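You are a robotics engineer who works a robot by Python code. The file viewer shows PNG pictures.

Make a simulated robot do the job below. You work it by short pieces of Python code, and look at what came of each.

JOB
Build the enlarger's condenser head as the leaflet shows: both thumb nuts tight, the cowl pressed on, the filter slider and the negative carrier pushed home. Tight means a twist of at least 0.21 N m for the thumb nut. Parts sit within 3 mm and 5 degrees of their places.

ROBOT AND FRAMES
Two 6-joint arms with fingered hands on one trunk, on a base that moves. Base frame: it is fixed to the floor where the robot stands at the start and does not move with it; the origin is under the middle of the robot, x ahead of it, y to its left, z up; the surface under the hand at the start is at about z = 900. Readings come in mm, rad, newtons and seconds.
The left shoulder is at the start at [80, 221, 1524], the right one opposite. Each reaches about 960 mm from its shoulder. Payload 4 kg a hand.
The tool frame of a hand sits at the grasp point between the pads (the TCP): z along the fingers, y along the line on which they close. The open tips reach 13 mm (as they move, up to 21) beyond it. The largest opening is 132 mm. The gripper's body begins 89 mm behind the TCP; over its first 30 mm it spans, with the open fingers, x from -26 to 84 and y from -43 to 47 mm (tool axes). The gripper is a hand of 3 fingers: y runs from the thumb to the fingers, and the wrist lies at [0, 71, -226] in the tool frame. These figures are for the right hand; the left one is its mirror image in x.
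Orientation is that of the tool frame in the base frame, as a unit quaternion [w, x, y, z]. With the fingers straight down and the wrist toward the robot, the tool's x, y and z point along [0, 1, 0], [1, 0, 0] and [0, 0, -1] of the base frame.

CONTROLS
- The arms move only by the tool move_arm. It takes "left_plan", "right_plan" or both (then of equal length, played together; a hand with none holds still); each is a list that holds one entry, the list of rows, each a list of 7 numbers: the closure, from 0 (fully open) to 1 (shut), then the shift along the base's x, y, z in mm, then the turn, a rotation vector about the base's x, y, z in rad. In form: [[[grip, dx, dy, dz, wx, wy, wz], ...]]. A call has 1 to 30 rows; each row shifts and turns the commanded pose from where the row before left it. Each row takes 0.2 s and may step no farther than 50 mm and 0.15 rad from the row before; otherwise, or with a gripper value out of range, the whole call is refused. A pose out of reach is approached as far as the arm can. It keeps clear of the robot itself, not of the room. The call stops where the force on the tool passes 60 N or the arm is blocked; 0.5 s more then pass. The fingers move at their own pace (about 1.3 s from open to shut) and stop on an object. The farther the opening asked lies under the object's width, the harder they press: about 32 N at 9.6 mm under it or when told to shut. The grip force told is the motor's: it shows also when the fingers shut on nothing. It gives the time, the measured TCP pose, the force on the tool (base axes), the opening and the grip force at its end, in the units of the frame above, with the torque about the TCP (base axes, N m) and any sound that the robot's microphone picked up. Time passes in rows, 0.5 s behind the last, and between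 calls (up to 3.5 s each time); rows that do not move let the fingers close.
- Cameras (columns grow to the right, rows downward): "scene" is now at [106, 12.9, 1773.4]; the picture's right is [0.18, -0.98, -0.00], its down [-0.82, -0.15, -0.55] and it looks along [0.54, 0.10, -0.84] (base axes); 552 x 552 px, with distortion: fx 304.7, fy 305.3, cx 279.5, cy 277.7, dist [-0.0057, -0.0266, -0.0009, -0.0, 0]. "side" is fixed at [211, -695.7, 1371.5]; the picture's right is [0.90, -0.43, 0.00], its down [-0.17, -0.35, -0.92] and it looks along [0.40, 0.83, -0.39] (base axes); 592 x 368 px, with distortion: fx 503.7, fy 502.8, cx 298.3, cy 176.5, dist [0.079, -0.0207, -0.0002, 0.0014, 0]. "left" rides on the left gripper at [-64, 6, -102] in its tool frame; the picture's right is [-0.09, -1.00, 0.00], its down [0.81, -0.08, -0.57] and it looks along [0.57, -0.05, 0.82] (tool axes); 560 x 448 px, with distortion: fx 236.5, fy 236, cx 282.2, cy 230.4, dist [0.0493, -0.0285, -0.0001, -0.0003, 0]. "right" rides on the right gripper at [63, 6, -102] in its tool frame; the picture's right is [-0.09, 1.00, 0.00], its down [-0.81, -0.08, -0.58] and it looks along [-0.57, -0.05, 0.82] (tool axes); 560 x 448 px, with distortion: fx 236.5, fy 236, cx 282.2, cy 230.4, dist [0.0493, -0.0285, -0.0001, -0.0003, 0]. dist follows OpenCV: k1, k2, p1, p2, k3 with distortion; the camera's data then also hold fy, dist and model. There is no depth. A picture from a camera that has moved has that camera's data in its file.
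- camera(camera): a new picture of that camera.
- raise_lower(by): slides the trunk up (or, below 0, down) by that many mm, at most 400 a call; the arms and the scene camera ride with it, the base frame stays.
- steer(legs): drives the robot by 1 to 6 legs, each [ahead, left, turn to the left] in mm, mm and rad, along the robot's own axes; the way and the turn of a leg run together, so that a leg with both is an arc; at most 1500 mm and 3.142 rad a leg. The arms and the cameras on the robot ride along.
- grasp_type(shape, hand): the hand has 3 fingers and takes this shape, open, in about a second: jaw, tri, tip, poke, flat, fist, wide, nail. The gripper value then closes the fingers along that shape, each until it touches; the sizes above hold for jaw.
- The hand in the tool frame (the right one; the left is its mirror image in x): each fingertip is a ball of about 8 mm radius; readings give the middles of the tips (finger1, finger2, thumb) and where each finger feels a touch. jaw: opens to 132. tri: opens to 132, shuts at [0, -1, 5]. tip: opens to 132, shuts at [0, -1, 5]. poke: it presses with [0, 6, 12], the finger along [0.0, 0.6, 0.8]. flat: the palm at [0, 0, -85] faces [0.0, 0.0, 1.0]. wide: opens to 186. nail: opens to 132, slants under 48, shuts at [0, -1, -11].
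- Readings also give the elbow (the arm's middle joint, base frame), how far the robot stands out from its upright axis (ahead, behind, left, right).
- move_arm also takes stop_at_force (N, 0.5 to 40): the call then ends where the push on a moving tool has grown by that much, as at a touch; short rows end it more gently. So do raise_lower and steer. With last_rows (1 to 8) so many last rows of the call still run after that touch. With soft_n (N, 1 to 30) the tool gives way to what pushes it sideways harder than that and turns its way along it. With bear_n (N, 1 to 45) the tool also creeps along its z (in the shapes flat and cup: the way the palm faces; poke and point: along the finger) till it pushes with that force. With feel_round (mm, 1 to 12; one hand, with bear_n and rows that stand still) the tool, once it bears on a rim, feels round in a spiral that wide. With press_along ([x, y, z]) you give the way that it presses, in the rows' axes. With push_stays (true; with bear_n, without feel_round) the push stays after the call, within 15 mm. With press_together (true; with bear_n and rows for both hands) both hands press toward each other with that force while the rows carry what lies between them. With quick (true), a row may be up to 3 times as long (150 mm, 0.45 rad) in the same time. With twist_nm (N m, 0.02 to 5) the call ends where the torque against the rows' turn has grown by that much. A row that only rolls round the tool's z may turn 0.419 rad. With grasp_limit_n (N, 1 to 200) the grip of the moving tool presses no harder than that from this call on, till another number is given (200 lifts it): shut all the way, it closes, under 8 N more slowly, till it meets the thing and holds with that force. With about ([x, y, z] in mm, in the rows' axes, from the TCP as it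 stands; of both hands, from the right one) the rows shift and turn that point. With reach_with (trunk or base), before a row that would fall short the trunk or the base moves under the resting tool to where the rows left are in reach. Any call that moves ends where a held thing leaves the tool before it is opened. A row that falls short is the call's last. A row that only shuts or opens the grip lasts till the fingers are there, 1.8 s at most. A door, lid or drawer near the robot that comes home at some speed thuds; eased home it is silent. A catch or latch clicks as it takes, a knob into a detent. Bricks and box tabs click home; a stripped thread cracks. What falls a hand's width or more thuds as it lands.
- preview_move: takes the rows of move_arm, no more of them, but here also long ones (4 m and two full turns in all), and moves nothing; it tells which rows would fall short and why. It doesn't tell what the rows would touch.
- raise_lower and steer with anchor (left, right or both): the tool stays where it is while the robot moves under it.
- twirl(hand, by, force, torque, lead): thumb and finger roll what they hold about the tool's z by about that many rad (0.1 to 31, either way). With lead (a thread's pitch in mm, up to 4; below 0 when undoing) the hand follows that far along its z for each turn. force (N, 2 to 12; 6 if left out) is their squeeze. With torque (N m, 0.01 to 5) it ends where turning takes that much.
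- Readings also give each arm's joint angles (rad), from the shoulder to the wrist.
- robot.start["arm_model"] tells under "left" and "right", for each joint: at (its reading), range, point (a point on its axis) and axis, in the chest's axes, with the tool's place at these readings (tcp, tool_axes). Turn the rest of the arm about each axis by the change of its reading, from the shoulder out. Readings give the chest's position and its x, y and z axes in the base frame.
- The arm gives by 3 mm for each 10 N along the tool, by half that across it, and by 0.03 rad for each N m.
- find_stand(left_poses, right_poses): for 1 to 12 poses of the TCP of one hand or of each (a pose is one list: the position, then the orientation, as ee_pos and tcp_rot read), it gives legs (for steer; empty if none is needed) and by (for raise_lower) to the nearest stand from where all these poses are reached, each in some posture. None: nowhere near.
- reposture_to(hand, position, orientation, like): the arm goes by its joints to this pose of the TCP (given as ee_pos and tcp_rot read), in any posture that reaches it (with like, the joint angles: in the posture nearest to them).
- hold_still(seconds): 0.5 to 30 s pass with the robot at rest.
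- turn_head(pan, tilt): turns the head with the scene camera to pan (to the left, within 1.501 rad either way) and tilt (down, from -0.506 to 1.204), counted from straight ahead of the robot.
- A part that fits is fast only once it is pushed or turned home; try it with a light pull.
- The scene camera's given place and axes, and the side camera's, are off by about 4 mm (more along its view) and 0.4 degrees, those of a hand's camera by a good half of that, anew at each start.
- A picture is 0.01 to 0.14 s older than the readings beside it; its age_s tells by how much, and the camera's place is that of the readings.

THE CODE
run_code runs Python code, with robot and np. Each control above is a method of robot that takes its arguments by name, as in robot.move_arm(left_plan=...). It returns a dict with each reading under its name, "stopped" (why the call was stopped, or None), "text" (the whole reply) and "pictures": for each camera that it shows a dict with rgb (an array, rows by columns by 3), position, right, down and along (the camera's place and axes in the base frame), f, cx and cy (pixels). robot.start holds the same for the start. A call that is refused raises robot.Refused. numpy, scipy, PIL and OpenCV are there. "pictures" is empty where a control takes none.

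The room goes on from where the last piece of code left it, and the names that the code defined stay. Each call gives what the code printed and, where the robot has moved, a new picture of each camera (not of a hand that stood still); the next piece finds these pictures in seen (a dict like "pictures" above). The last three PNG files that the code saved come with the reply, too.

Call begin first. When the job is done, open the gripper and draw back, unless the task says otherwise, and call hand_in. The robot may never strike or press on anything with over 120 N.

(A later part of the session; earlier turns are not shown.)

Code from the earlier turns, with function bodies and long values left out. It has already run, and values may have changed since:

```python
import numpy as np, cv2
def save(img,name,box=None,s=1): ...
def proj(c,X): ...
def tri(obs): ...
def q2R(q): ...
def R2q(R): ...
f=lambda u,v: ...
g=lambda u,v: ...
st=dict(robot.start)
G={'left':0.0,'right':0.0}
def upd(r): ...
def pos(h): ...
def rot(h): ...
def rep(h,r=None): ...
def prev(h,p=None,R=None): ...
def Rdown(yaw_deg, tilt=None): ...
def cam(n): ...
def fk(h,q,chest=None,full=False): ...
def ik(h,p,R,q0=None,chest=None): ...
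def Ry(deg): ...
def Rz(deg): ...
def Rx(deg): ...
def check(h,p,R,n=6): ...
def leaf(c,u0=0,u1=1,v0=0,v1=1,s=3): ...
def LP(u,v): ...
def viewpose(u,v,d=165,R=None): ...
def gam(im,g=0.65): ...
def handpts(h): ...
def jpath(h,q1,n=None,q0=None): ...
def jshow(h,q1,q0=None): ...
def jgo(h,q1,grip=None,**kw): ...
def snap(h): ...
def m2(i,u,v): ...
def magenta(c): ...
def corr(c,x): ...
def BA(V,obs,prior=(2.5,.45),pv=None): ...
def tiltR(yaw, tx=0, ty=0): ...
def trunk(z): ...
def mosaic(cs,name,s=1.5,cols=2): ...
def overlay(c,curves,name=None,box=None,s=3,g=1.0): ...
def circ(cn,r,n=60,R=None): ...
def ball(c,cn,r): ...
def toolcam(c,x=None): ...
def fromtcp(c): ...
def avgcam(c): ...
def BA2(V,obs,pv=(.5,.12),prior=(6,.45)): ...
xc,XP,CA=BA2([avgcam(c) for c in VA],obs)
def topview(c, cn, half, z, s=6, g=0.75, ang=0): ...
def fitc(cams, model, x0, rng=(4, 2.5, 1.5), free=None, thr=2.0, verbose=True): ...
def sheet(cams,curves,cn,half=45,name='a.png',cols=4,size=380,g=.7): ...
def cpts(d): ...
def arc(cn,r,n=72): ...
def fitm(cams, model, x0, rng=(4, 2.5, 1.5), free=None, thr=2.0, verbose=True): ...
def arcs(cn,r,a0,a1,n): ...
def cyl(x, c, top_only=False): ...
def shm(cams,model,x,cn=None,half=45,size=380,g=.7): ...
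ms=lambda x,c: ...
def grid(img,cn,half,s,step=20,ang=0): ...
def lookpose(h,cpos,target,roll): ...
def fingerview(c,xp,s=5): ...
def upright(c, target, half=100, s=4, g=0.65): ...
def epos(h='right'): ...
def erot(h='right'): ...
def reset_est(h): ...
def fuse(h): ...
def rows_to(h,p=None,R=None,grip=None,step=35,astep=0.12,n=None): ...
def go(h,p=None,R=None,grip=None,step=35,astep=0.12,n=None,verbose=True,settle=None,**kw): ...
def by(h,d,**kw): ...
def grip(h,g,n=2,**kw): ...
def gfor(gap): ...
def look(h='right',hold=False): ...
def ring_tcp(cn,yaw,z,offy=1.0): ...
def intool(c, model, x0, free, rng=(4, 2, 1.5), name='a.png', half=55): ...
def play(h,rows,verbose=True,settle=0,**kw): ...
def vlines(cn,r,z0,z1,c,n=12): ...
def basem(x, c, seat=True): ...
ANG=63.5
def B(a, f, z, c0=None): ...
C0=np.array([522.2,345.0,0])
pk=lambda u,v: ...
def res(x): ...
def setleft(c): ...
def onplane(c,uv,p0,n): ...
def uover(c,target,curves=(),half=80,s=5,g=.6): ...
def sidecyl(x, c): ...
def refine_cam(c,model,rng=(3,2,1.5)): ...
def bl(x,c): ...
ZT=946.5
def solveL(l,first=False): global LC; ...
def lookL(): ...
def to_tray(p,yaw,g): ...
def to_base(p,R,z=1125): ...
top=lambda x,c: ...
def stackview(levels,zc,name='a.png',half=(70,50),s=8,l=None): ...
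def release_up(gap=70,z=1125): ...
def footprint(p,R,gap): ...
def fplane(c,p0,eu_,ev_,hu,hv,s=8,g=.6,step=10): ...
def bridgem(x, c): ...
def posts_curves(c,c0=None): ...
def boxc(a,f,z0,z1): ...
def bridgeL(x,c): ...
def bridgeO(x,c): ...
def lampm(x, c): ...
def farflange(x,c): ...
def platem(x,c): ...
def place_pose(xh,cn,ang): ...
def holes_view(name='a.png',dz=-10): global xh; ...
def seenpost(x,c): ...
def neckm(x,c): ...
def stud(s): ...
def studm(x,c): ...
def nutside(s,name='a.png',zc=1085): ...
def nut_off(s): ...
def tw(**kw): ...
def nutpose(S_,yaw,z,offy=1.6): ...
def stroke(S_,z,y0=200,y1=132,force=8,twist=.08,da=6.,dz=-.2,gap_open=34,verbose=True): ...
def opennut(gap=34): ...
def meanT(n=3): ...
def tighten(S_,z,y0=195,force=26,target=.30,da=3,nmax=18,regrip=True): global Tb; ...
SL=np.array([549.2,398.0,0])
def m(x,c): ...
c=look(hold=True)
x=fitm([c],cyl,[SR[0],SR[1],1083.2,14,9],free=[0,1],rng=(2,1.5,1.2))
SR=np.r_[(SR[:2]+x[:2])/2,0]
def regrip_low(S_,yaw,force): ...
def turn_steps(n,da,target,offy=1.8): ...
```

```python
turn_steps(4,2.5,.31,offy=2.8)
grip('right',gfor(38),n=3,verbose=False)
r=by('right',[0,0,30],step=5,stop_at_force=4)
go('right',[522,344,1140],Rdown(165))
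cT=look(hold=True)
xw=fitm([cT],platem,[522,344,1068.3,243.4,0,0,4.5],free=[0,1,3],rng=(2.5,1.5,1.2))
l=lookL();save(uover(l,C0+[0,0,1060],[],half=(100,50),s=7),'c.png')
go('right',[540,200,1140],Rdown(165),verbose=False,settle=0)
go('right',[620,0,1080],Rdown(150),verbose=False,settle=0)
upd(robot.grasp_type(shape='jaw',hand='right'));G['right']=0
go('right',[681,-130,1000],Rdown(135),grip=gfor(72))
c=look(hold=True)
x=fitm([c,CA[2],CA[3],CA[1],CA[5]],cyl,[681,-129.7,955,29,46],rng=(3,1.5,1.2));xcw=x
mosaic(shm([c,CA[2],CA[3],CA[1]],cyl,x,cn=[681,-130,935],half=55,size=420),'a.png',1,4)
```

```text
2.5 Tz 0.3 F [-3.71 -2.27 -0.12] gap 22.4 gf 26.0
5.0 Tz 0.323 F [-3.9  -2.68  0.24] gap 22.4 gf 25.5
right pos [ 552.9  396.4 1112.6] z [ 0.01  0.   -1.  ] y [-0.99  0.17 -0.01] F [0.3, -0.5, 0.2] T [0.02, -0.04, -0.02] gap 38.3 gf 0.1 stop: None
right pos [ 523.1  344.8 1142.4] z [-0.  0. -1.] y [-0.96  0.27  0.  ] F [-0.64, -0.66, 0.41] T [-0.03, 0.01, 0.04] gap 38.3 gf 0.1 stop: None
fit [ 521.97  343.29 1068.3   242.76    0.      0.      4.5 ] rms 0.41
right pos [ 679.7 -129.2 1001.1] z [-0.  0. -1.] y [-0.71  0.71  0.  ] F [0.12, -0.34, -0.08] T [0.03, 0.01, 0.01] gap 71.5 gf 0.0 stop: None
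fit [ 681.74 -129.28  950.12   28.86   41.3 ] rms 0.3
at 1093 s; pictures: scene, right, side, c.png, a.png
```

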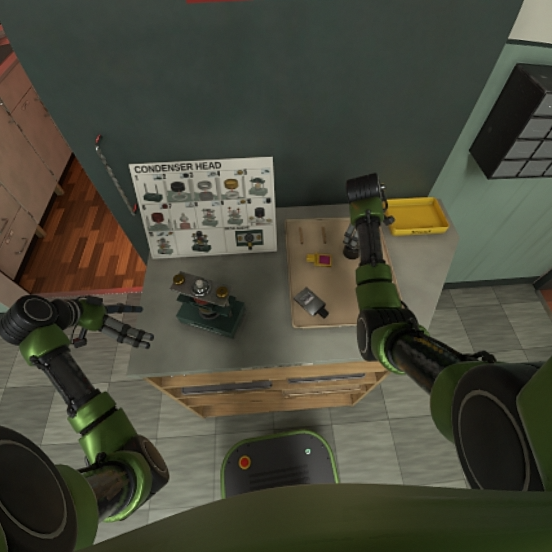

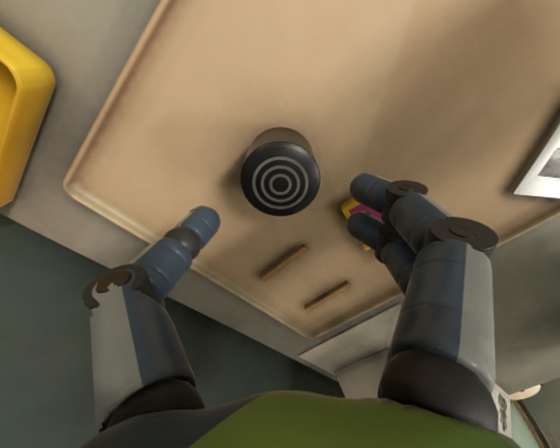

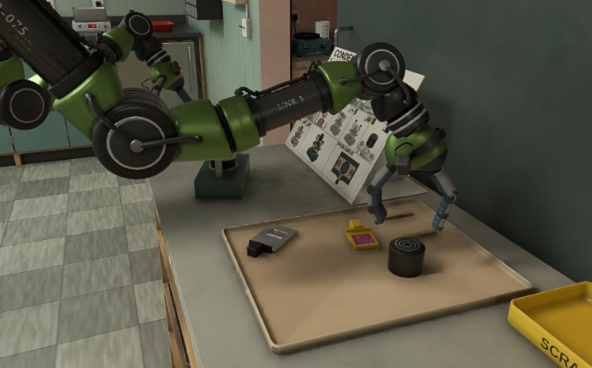

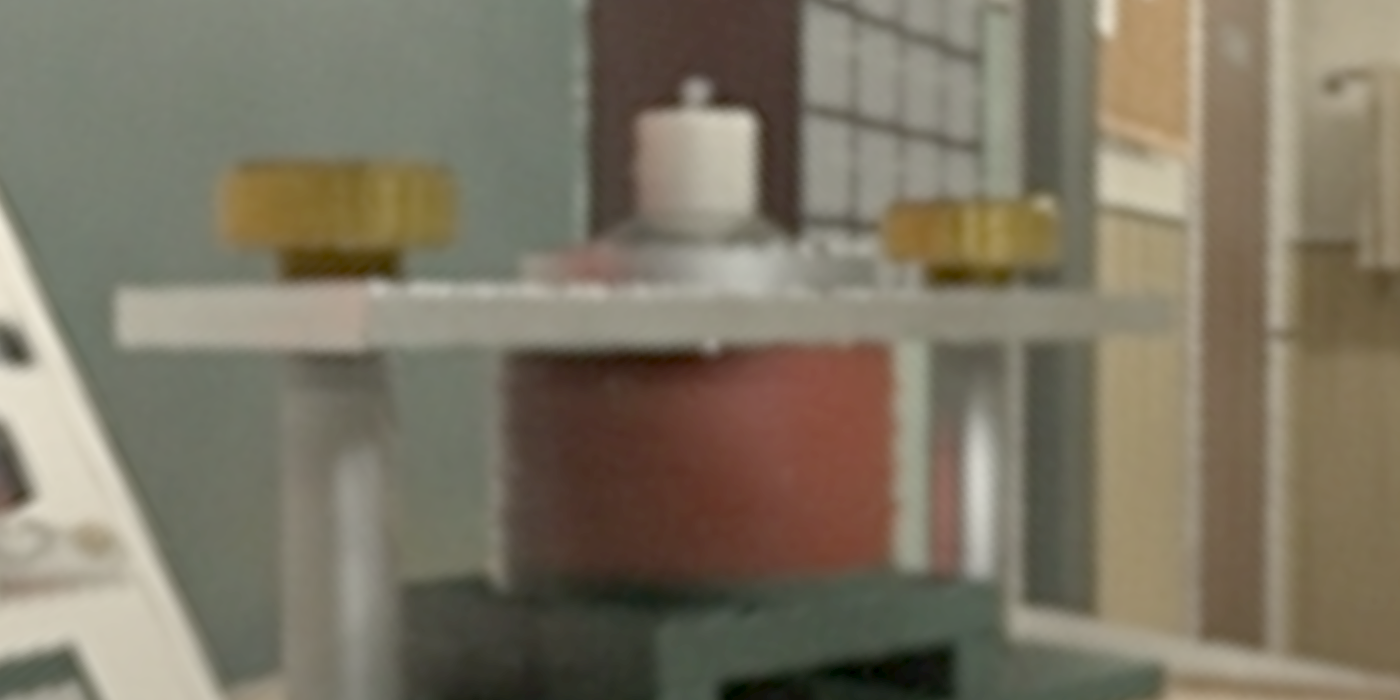

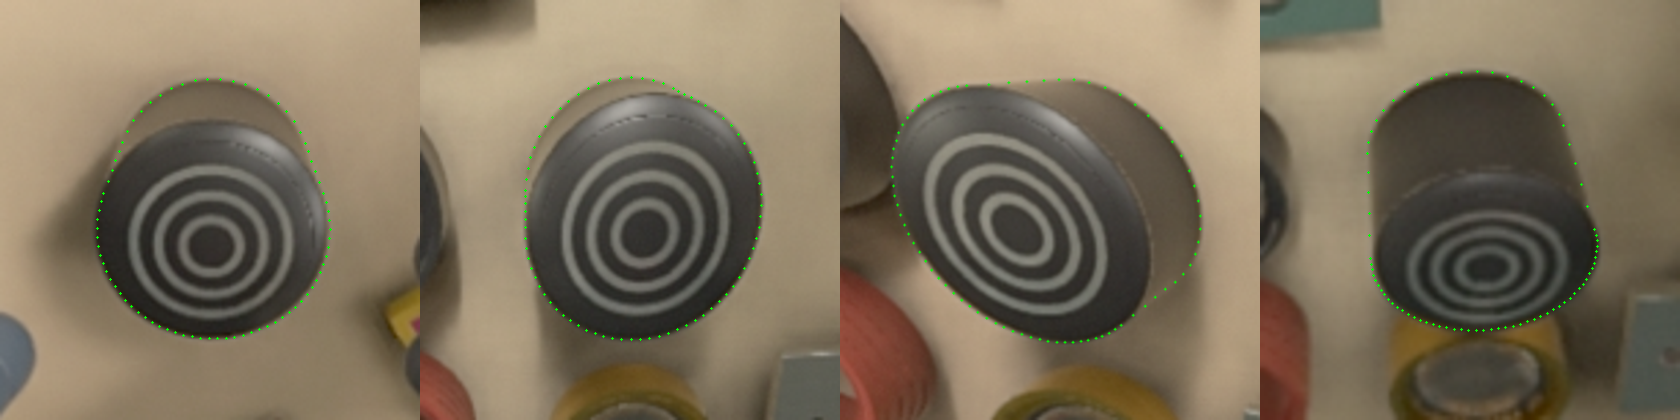

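```python
p,R=ring_tcp([681.4,-129.4],135,942.5)
go('right',np.r_[p[:2],975],R,verbose=False)
r=go('right',p,R,step=3,stop_at_force=3)
assert not r['stopped']
r=grip('right',gfor(40),n=3,grasp_limit_n=22);print(st['right_fingertips'],r.get('right_touch'))
by('right',[0,0,10],step=4);r=by('right',[0,0,60],step=15);print(st['right_fingertips'],r.get('right_touch'))
c=look();xh,ct,i2=intool(c,cyl,[-.5,-.5,7.7,29,41.5],[0,1,2],rng=(2.5,1.5,1.2))
```

```text
right pos [ 681.  -129.4  940.8] z [-0.  0. -1.] y [-0.71  0.71  0.  ] F [0.5, 0.9, 0.3] T [-0.03, 0.02, -0.02] gap 71.5 gf 0.0 stop: None
right pos [ 681.3 -129.4  940.6] z [-0.  0. -1.] y [-0.71  0.71  0.  ] F [-0.15, -0.27, 0.24] T [0.02, 0.01, 0.01] gap 51.2 gf 21.6 stop: None
[[11.9, 33.6, 4.6], [-11.7, 33.4, 4.9], [0.4, -32.8, 3.2]] [[8.8, 28.2, 5.3], [-9.7, 29.1, 5.4], [-0.8, -26.8, 2.8]]
right pos [ 680.5 -129.1  950.1] z [-0.  0. -1.] y [-0.71  0.71  0.  ] F [0.24, 0.05, -0.67] T [-0.01, 0.01, 0.0] gap 51.2 gf 21.9 stop: None
right pos [ 681.7 -130.3 1010.4] z [-0.  0. -1.] y [-0.71  0.71  0.  ] F [-0.46, 0.01, -0.57] T [-0.01, -0.02, -0.01] gap 51.2 gf 22.2 stop: None
[[11.6, 33.1, 4.7], [-11.7, 33.4, 4.9], [0.4, -32.8, 3.2]] [[9.4, 29.0, 5.3], [-9.9, 29.5, 5.8], [-1.8, -27.8, 3.1]]
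fit [-1.62 -1.54  9.29 29.   41.5 ] rms 0.27
at 1101 s; pictures: scene, right, side, a.png
```

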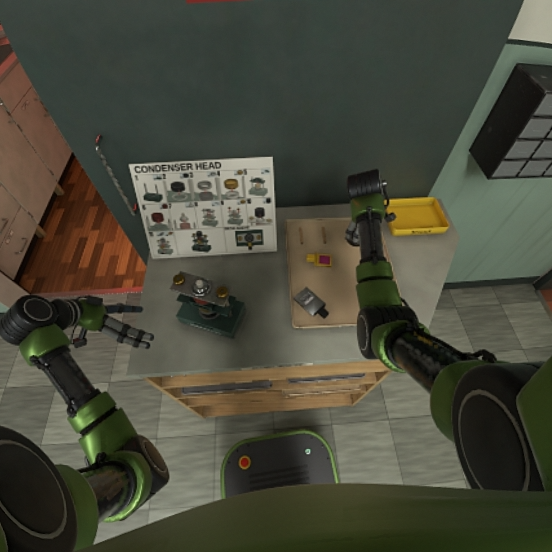

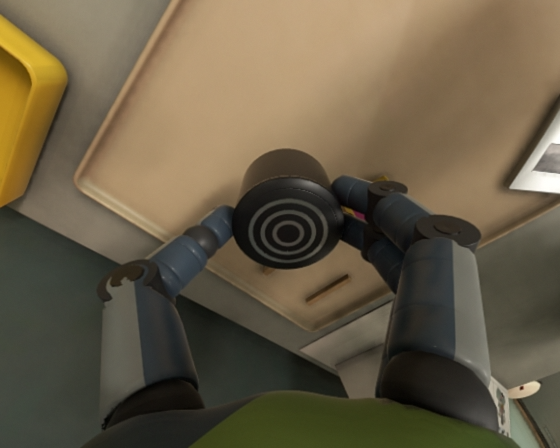

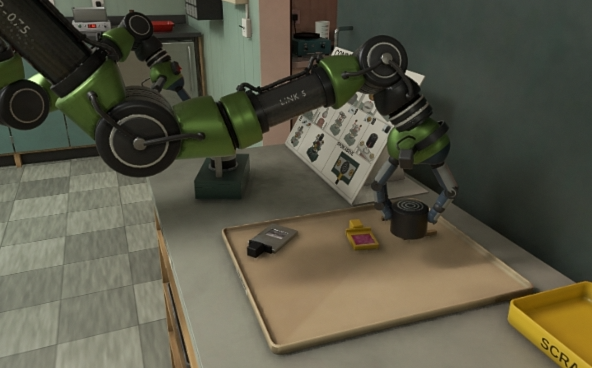

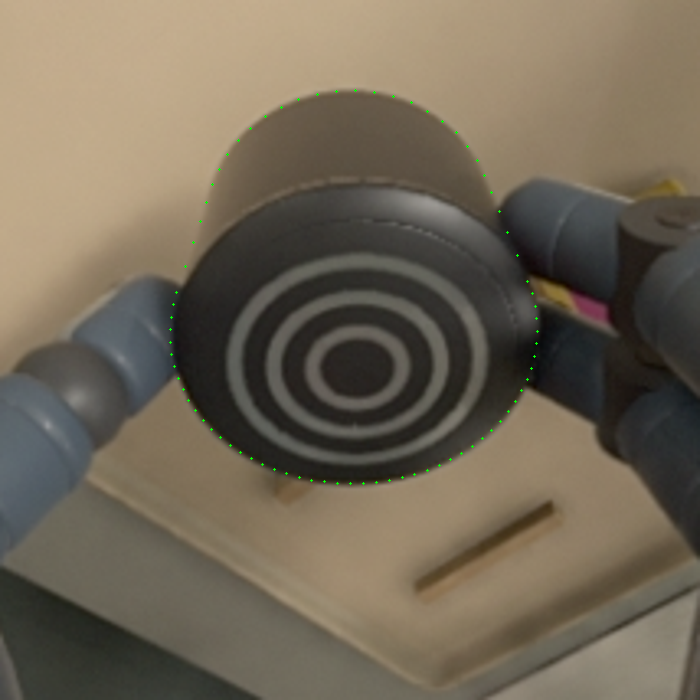

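```python
R=Rdown(170);ih=np.array([xh[0],-xh[1],0])
p=np.array([522.0,343.5,1111])-R@ih
to_base(p,R,z=1150)
r=go('right',p,R,step=3,stop_at_force=3)
def cowl_off():
    c=look(hold=True);l=lookL();cn=epos()+erot()@ih
    x=fitm([c],cyl,[cn[0],cn[1],cn[2]+9.3,29,41.5],free=[0,1],rng=(2,1.5,1.2))
    m=lambda x,c:[platem(x,c)[3],platem(x,c)[2][24:],platem(x,c)[5][24:]]
    xw=fitm([c],m,[522.0,343.5,1068.3,243.0,0,0,4.5],free=[0,1,3],rng=(2.5,1.5,1.2))
    print('plate - cowl',xw[:2]-x[:2])
    a=uover(l,C0+[0,0,1085],[],half=(50,40),s=10);b=overlay(c,[(np.vstack(m(xw,c)),'red'),(np.vstack(cyl(x,c)),'lime')],box=(200,30,380,280),s=3.2,g=.6)
    save(np.hstack([a,b]),'a.png')
cowl_off()
```

```text
right pos [ 524.   340.9 1148.4] z [ 0.01  0.   -1.  ] y [-0.98  0.17 -0.01] F [-0.15, 0.29, -0.8] T [0.02, -0.01, 0.02] gap 50.7 gf 21.8 stop: None
right pos [ 522.9  339.7 1112.5] z [-0. -0. -1.] y [-0.98  0.17  0.  ] F [-0.6, 0.0, -0.9] T [-0.01, 0.01, 0.02] gap 50.7 gf 21.8 stop: None
fit [ 522.32  343.19 1120.82   29.     41.5 ] rms 0.28
fit [ 522.03  344.41 1068.3   242.45    0.      0.      4.5 ] rms 0.23
plate - cowl [-0.29  1.22]
at 1111 s; pictures: scene, right, side, a.png
```

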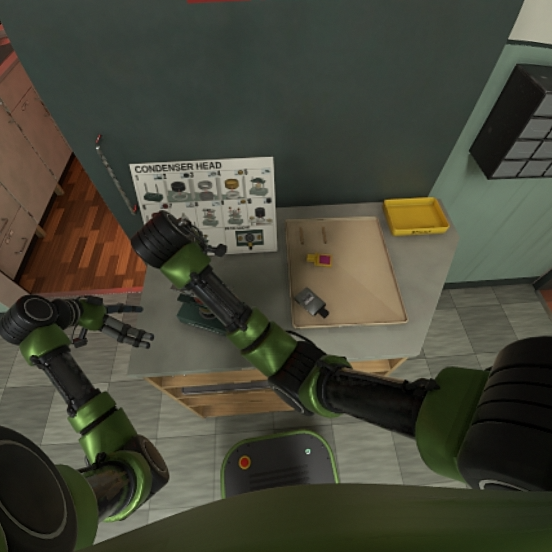

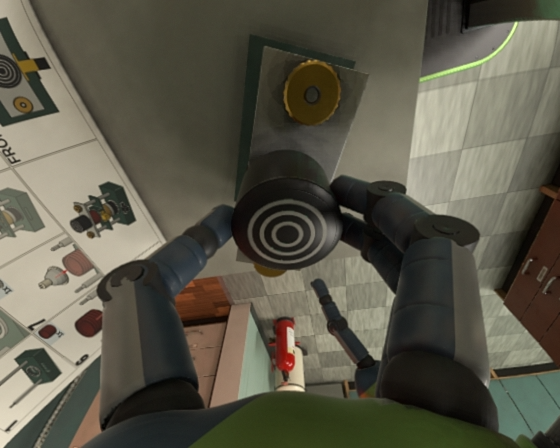

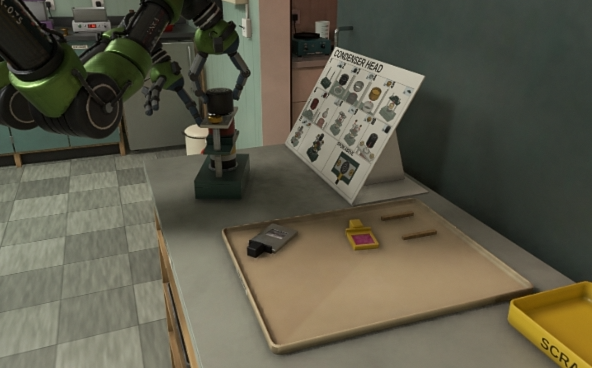

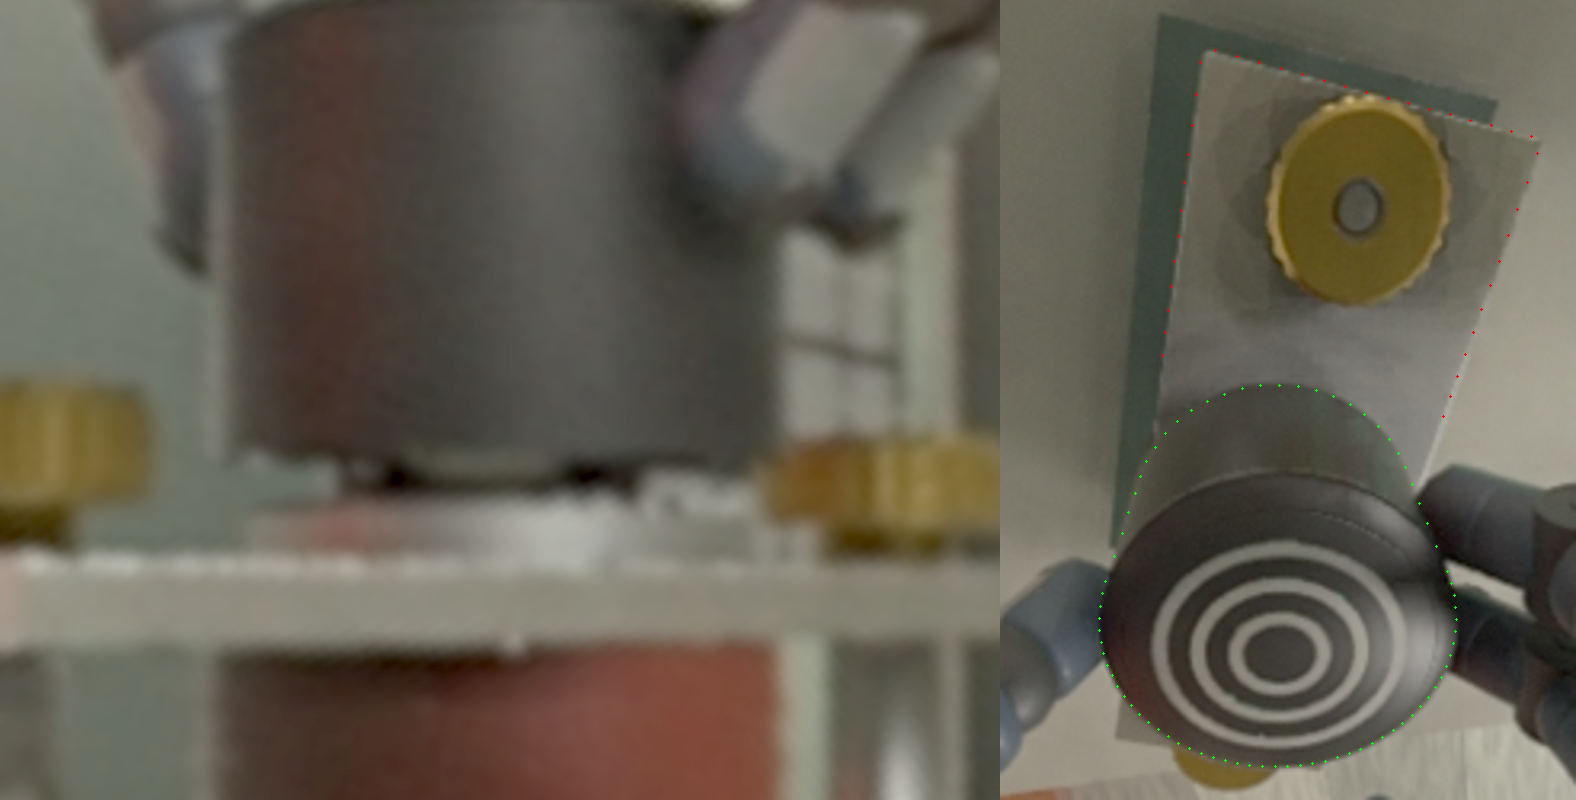

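```python
import inspect
print(pos('right'), rot('right'))
print(pos('left'), rot('left'))
print(st.keys())
```

```text
[ 522.8  339.6 1112.2] [[-0.17 -0.99 -0.  ]
 [-0.99  0.17 -0.  ]
 [ 0.    0.   -1.  ]]
[ 461.1  500.3 1032.4] [[ 0.56 -0.82 -0.02]
 [-0.56 -0.36 -0.74]
 [ 0.61  0.43 -0.67]]
dict_keys(['stopped', 'text', 'time_s', 'left_ee_pos', 'left_tcp_rot', 'left_ft_force', 'left_ft_torque', 'left_finger_gap', 'left_grasp_force', 'left_shape', 'left_fingertips', 'left_joint angles', 'left_elbow', 'right_ee_pos', 'right_tcp_rot', 'right_ft_force', 'right_ft_torque', 'right_finger_gap', 'right_grasp_force', 'right_shape', 'right_fingertips', 'right_joint angles', 'right_elbow', 'trunk travel left (down, up)', 'robot x, y, heading', 'stands out', 'chest position', 'chest axes', 'head pan, tilt', 'pictures', 'arm_model', 'left hand out of reach, approached as far as the arm can', "left joints allow a turn about the tool's z of", "right joints allow a turn about the tool's z of", 'left_mean force', 'right_mean force', 'stopped in row 14 (right hand)', 'right_touch', 'stopped in row 15 (right hand)', 'stopped in row 17 (right hand)', 'stopped in row 12 (right hand)', 'stopped in row 25 (right hand)', 'fingers rolled', 'strokes', 'stopped in row 6 (right hand)', 'stopped in row 20 (right hand)', 'stopped in row 10 (right hand)'])
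at 1111 s; pictures: none, as the robot has not moved
```

```python
by('right',[-0.2,0.9,0])
r=by('right',[0,0,-13],step=1.5,stop_at_force=6)
print(r['text'])
cowl_off()
```

```text
right pos [ 522.9  340.  1112.1] z [-0. -0. -1.] y [-0.98  0.17  0.  ] F [0.48, 0.26, -0.96] T [-0.03, 0.0, -0.02] gap 50.7 gf 21.9 stop: None
  ! heard: snap
right pos [ 522.8  341.  1101.4] z [-0. -0. -1.] y [-0.98  0.17  0.  ] F [-0.6, 3.1, 2.6] T [0.02, 0.14, -0.03] gap 50.6 gf 22.3 stop: None
time_s: 1113.6
left_ee_pos: [460.9, 500.5, 1032.4]
left_tcp_rot: [0.365, 0.806, -0.43, 0.181]
left_ft_force: [-0.6, -0.1, -0.8]
left_ft_torque: [0.03, 0.0, -0.01]
left_finger_gap: 131.8
left_grasp_force: 0.0
left_shape: jaw
left_fingertips: [[-12.5, 74.3, 5.4], [12.0, 74.3, 5.1], [0.0, -75.0, 4.4]]
left_joint angles: [0.562, 0.052, 0.0, 1.948, 0.593, -1.667, -2.716]
left_elbow: [127.2, 464.5, 1106.3]
right_ee_pos: [522.8, 341.0, 1101.4]
right_tcp_rot: [-0.002, -0.644, 0.765, 0.0]
right_ft_force: [-0.6, 3.1, 2.6]
right_ft_torque: [0.02, 0.14, -0.03]
right_finger_gap: 50.6
right_grasp_force: 22.3
right_shape: jaw
right_fingertips: [[11.6, 33.1, 4.7], [-11.7, 33.4, 4.9], [0.4, -32.8, 3.2]]
right_touch: [[9.7, 27.6, 5.2], [-9.7, 28.4, 4.7], [-0.9, -27.0, 3.5]]
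right_joint angles: [-0.766, 0.492, 0.0, 1.676, -0.548, -1.686, -2.405]
right_elbow: [234.2, 140.8, 1166.0]
right joints allow a turn about the tool's z of: [0.698, -0.698]
trunk travel left (down, up): [-733.0, 107.0]
robot x, y, heading: [1.7, 215.3, -0.001]
stands out: [595.0, 290.0, 490.0, 320.0]
chest position: [1.5, 217.9, 1480.3]
chest axes: [[1.0, -0.0001, -0.0018], [0.0001, 1.0, -0.0016], [0.0018, 0.0016, 1.0]]
head pan, tilt: [-0.15, 1.002]
heard: snap
fit [ 522.23  344.39 1108.66   29.     41.5 ] rms 0.42
fit [ 522.21  343.32 1068.3   242.4     0.      0.      4.5 ] rms 0.36
plate - cowl [-0.02 -1.07]
at 1114 s; pictures: scene, right, side, a.png
```

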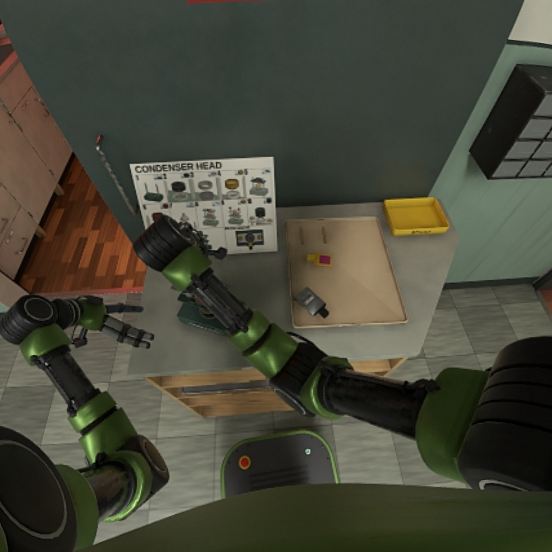

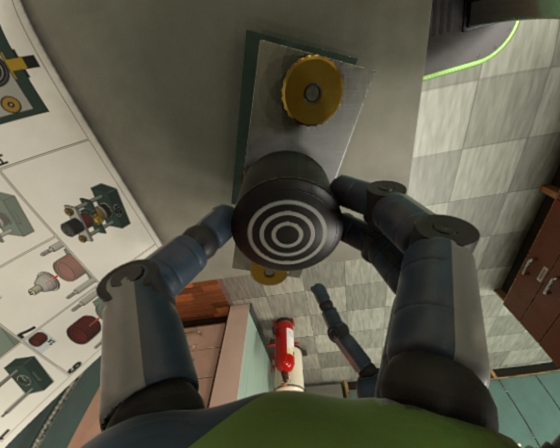

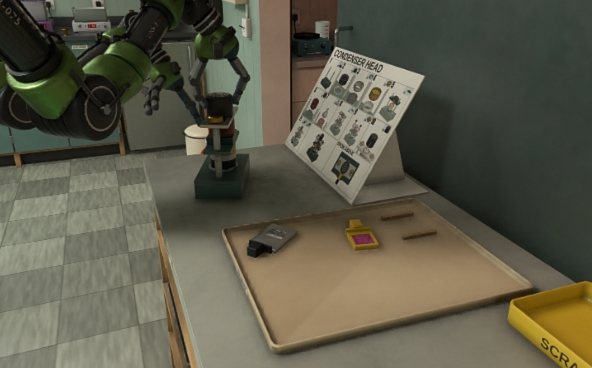

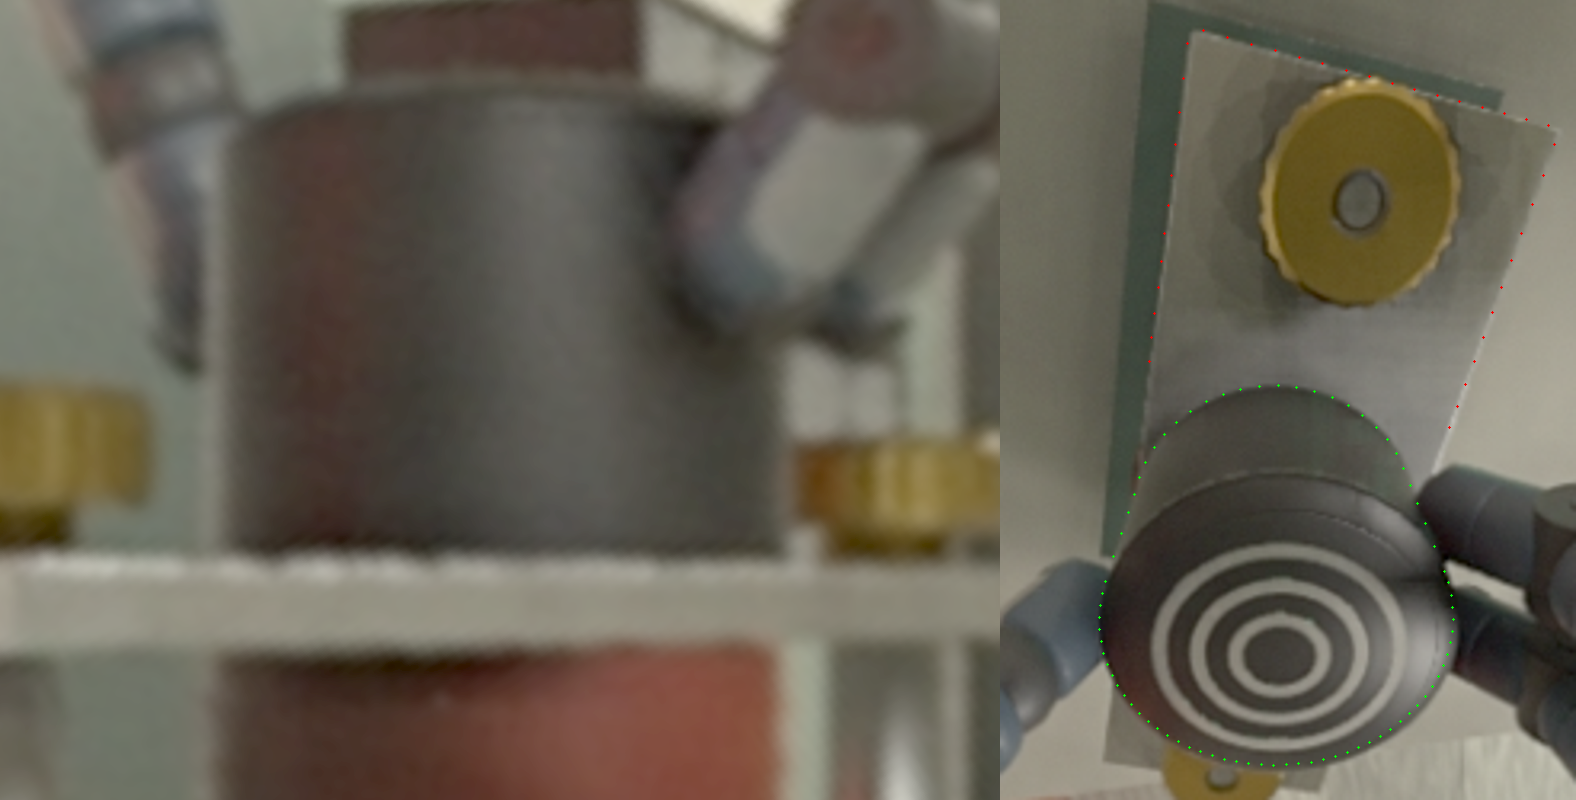

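```python
g=G['right']
r=play('right',[[g,0,0,0,0,0,0]]*8,bear_n=12)
print(pos('right'))
r=by('right',[0,0,2.5],step=1)
r=upd(robot.hold_still(seconds=.6));print(pos('right'),r.get('right_mean force'))
r=by('right',[0,0,2.0],step=0.5,stop_at_force=4)
r=upd(robot.hold_still(seconds=.6));print(pos('right'),r.get('right_mean force'), r['right_ft_force'])
cowl_off()
```

```text
right pos [ 522.   341.1 1101.7] z [-0.  0. -1.] y [-0.98  0.17  0.  ] F [-3.07, 1.74, 9.67] T [0.05, 0.2, -0.01] gap 50.9 gf 21.6 stop: None
[ 522.   341.1 1101.7]
right pos [ 522.   340.9 1102. ] z [-0.  0. -1.] y [-0.98  0.17  0.  ] F [-2.73, 3.76, 6.61] T [0.03, 0.14, 0.01] gap 50.9 gf 22.3 stop: None
[ 522.   340.9 1102. ] [-2.84, 4.23, 5.78]
right pos [ 523.   341.6 1102. ] z [-0. -0. -1.] y [-0.98  0.17  0.  ] F [0.1, 3.8, 1.8] T [0.03, 0.11, -0.05] gap 50.9 gf 22.3 stop: None
[ 523.   341.6 1102. ] [-0.01, 3.97, 1.83] [-0.1, 3.7, 2.0]
fit [ 521.55  343.82 1113.3    29.     41.5 ] rms 0.23
fit [ 521.97  343.29 1068.3   242.33    0.      0.      4.5 ] rms 0.25
plate - cowl [ 0.42 -0.53]
at 1120 s; pictures: scene, side, a.png
```

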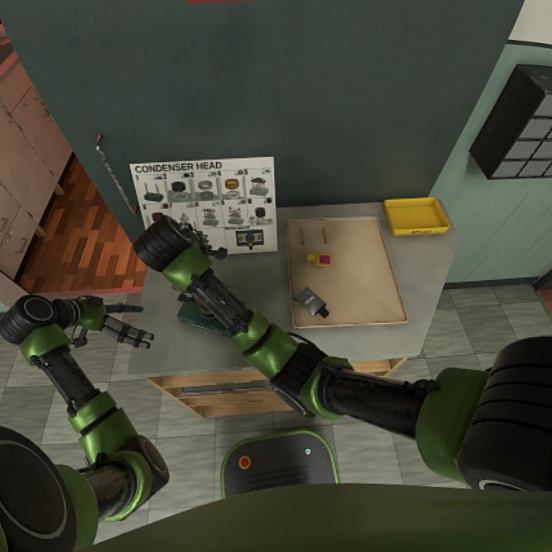

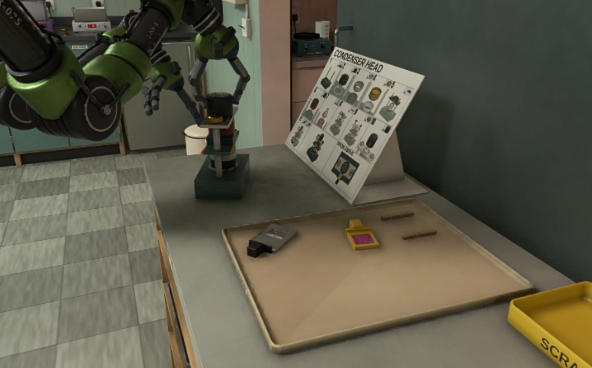

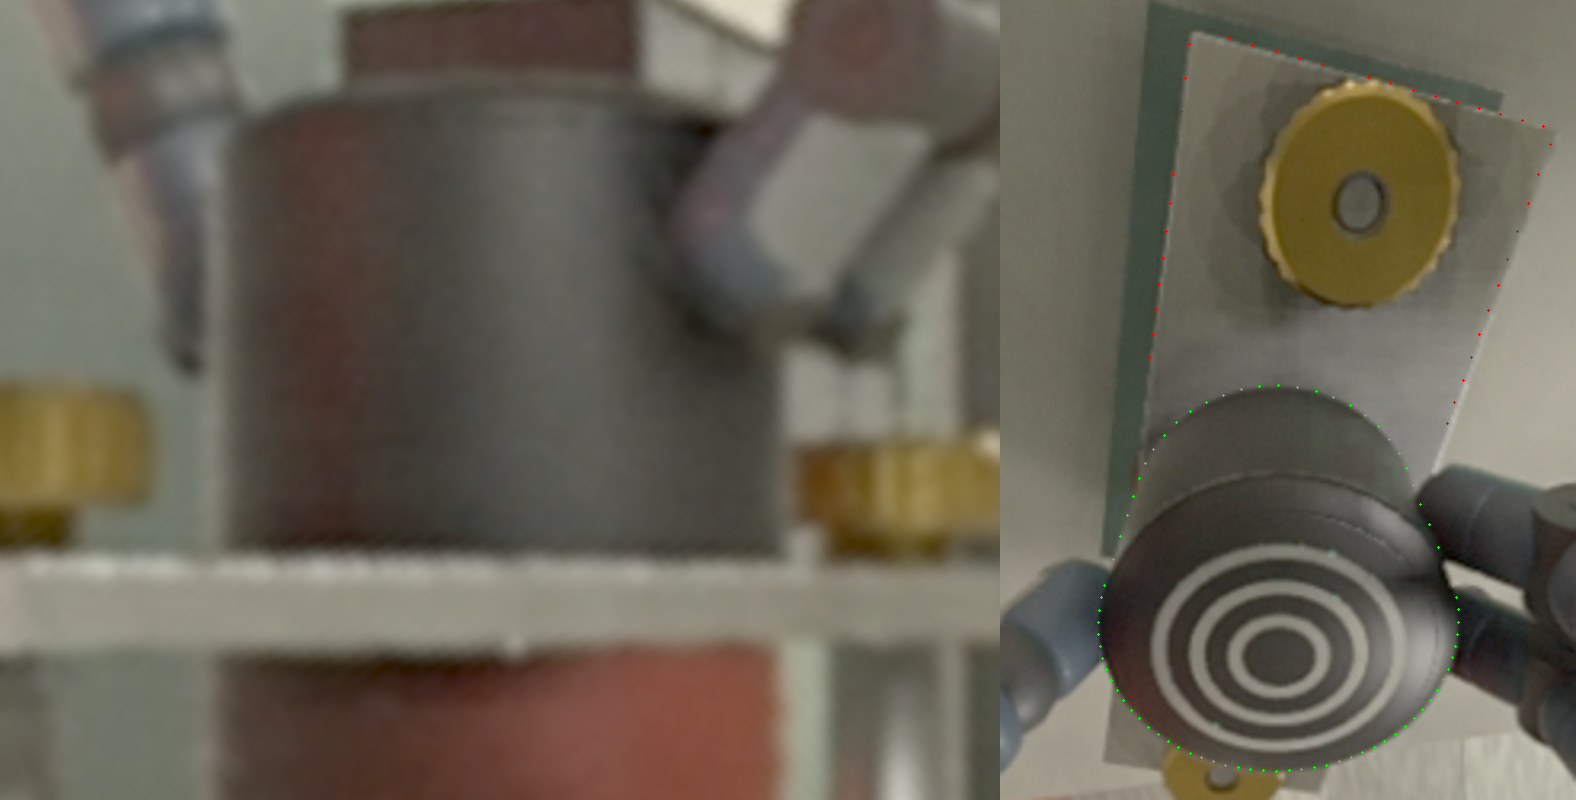

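```python
for k in range(3):
    r=by('right',[0,0.3,1.0],step=0.5,verbose=False)
    r=upd(robot.hold_still(seconds=.6));print(pos('right'),r.get('right_mean force'))
    if r['right_mean force'][2]<-2.8: break
cowl_off()
```

```text
[ 523.1  341.6 1102.1] [-2.16, 3.03, 0.06]
[ 523.1  341.6 1102.1] [-2.36, 2.98, -0.04]
[ 523.2  341.8 1102.2] [-2.83, 0.58, -1.43]
fit [ 521.38  342.28 1114.07   29.     41.5 ] rms 0.26
fit [ 522.83  343.46 1068.3   242.37    0.      0.      4.5 ] rms 0.17
plate - cowl [1.44 1.18]
at 1125 s; pictures: scene, side, a.png
```

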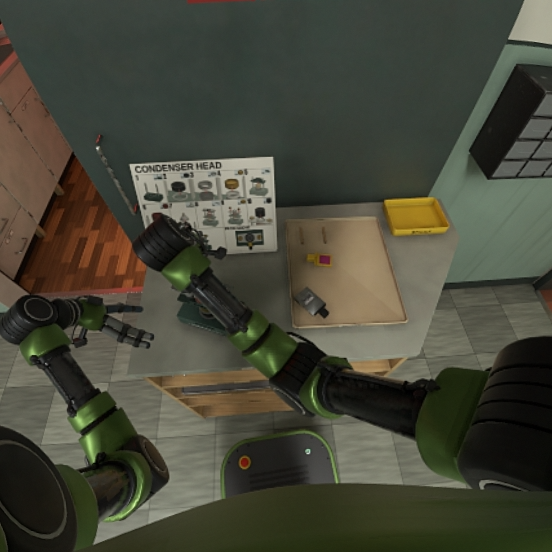

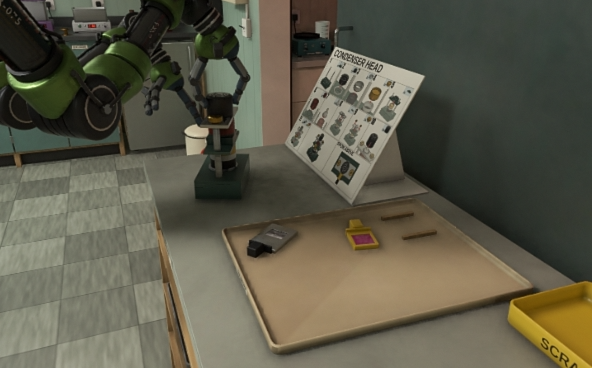

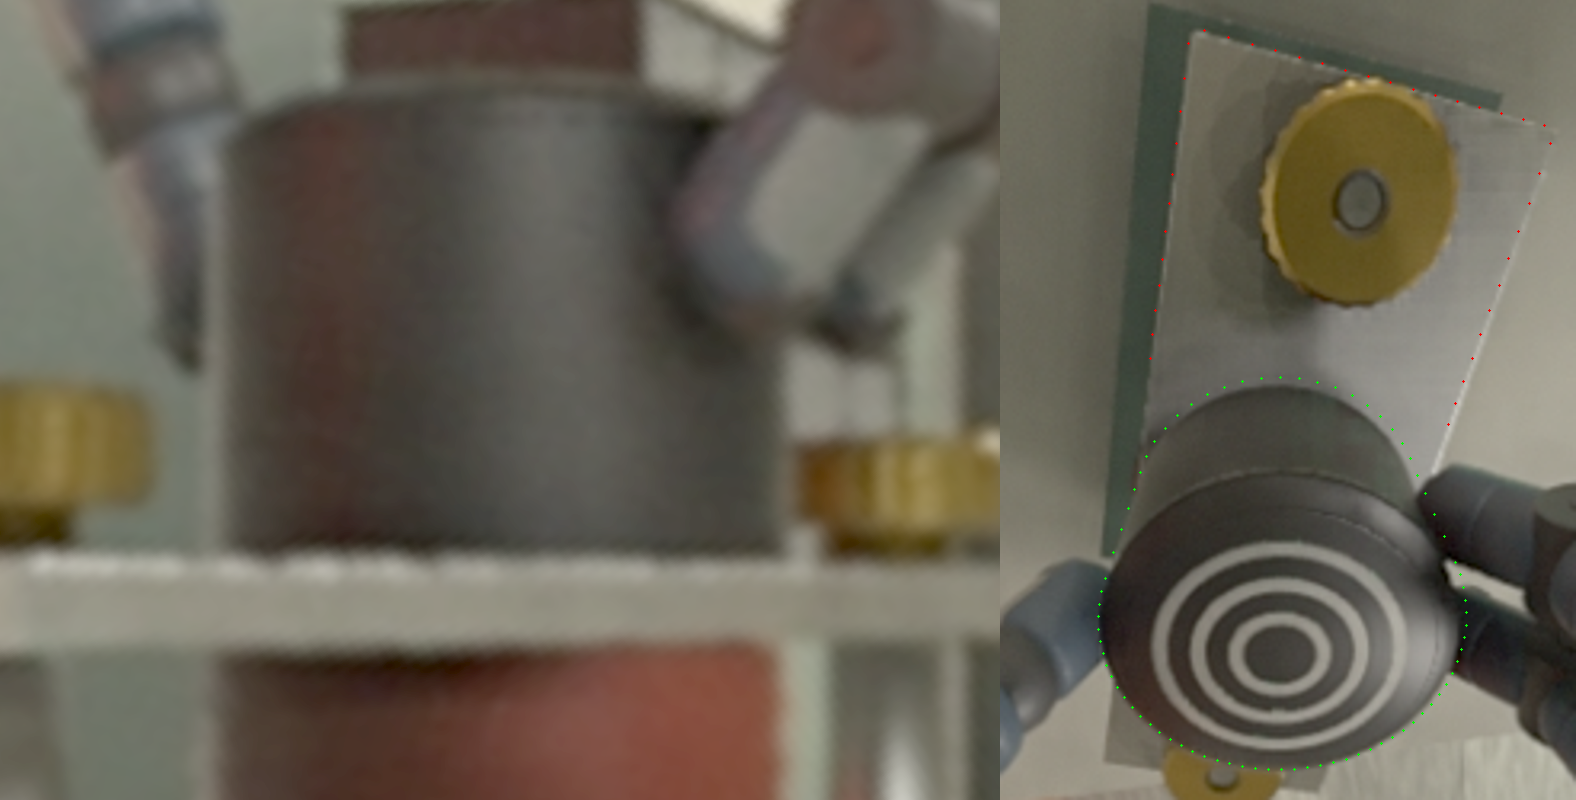

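```python
g=G['right']
for k in range(3):
    r=play('right',[[g,-0.1,0,0.5,0,0,0]]*2,verbose=False)
    r=upd(robot.hold_still(seconds=.6));print(pos('right'),r.get('right_mean force'))
    if r['right_mean force'][2]<-3.5: break
l1=lookL()
r=play('right',[[g,0,0,0,0,0,0]]*10,bear_n=10)
r=play('right',[[g,0,0,1.0,0,0,0]]*3,settle=2)
reset_est('right')
release_up(76,1160)
l2=lookL()
save(np.hstack([uover(l,C0+[0,0,1085],[],half=(50,40),s=8) for l in (l1,l2)]),'a.png')
```

```text
[ 523.2  341.8 1102.4] [-2.97, 0.58, -3.34]
[ 522.   340.2 1105.1] [-0.82, 0.84, -3.72]
right pos [ 524.   341.9 1100.8] z [ 0.  0. -1.] y [-0.98  0.17  0.  ] F [-0.42, -0.72, 7.3] T [0.03, 0.08, 0.0] gap 50.9 gf 21.6 stop: None
right pos [ 524.   342.  1101.1] z [-0. -0. -1.] y [-0.98  0.17  0.  ] F [-1.06, -1.45, 4.56] T [0.02, 0.06, -0.01] gap 50.9 gf 21.7 stop: None
right pos [ 523.3  342.7 1129.1] z [-0. -0. -1.] y [-0.98  0.17  0.  ] F [-0.4, -0.1, 0.3] T [0.04, 0.0, -0.02] gap 76.7 gf 0.1 stop: None
at 1136 s; pictures: scene, right, side, a.png
```

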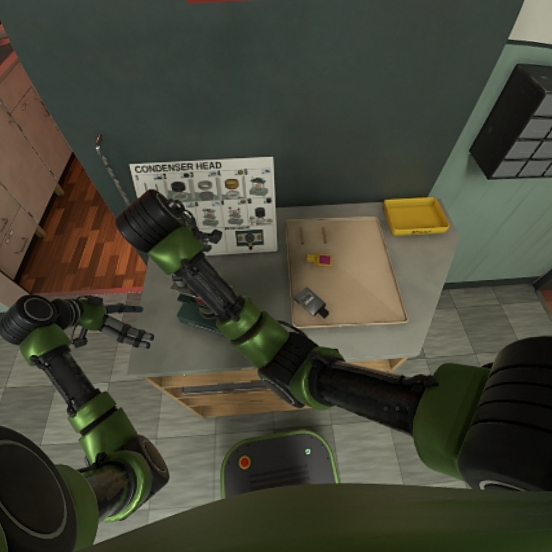

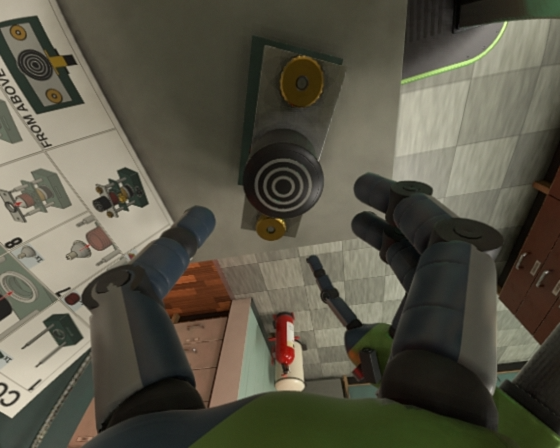

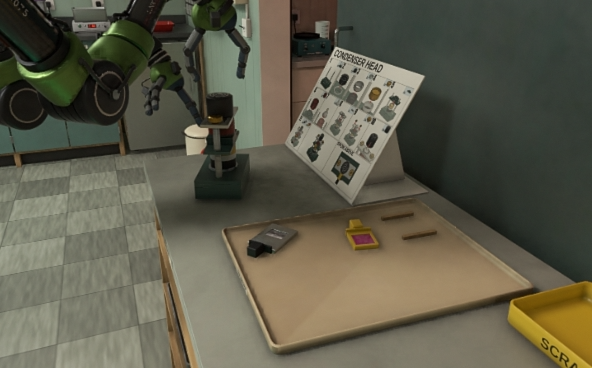

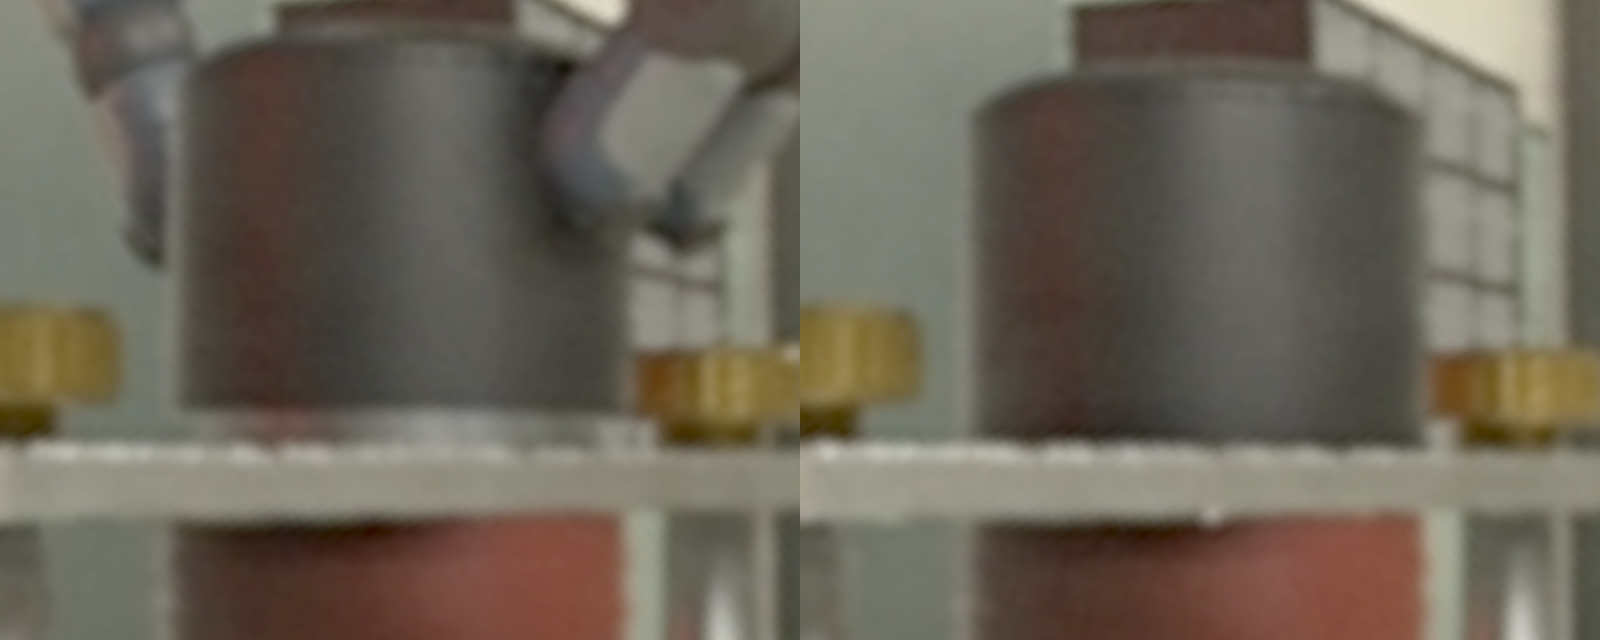

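```python
c=look(hold=True)
x=fitm([c],cyl,[523,344,1110,29,41.5],free=[0,1],rng=(3,2,1.2))
go('right',[523.5,342,1130],Rdown(170),step=10)
r=go('right',[523.5,342,1101],step=4,stop_at_force=5)
grip('right',1.0,n=6,grasp_limit_n=25)
g=G['right']
r=play('right',[[g,0,0,0,0,0,0]]*15,bear_n=20)
print(r.get('heard'), r.get('right_mean force'))
l1=lookL()
save(uover(l1,C0+[0,0,1085],[],half=(50,40),s=8),'a.png')
```

```text
fit [ 523.17  345.02 1110.     29.     41.5 ] rms 0.33
right pos [ 523.7  341.1 1130.6] z [-0.    0.01 -1.  ] y [-0.98  0.18  0.  ] F [0.06, 0.88, -0.18] T [0.0, 0.0, 0.03] gap 76.7 gf 0.1 stop: None
right pos [ 523.1  342.1 1101.4] z [-0.    0.01 -1.  ] y [-0.98  0.18  0.  ] F [-0.5, 0.8, 0.7] T [-0.02, -0.01, -0.04] gap 76.7 gf 0.1 stop: None
right pos [ 523.   342.  1101.2] z [-0.    0.01 -1.  ] y [-0.98  0.18  0.  ] F [-0.47, -0.08, 0.05] T [0.0, 0.01, -0.05] gap 49.8 gf 24.9 stop: None
  ! heard: snap
right pos [ 523.2  341.3 1097.7] z [-0.    0.01 -1.  ] y [-0.98  0.18  0.  ] F [-2.67, -3.12, 17.59] T [0.03, 0.19, 0.06] gap 50.3 gf 24.5 stop: None
snap [-2.67, -3.12, 17.59]
at 1146 s; pictures: scene, right, side, a.png
```

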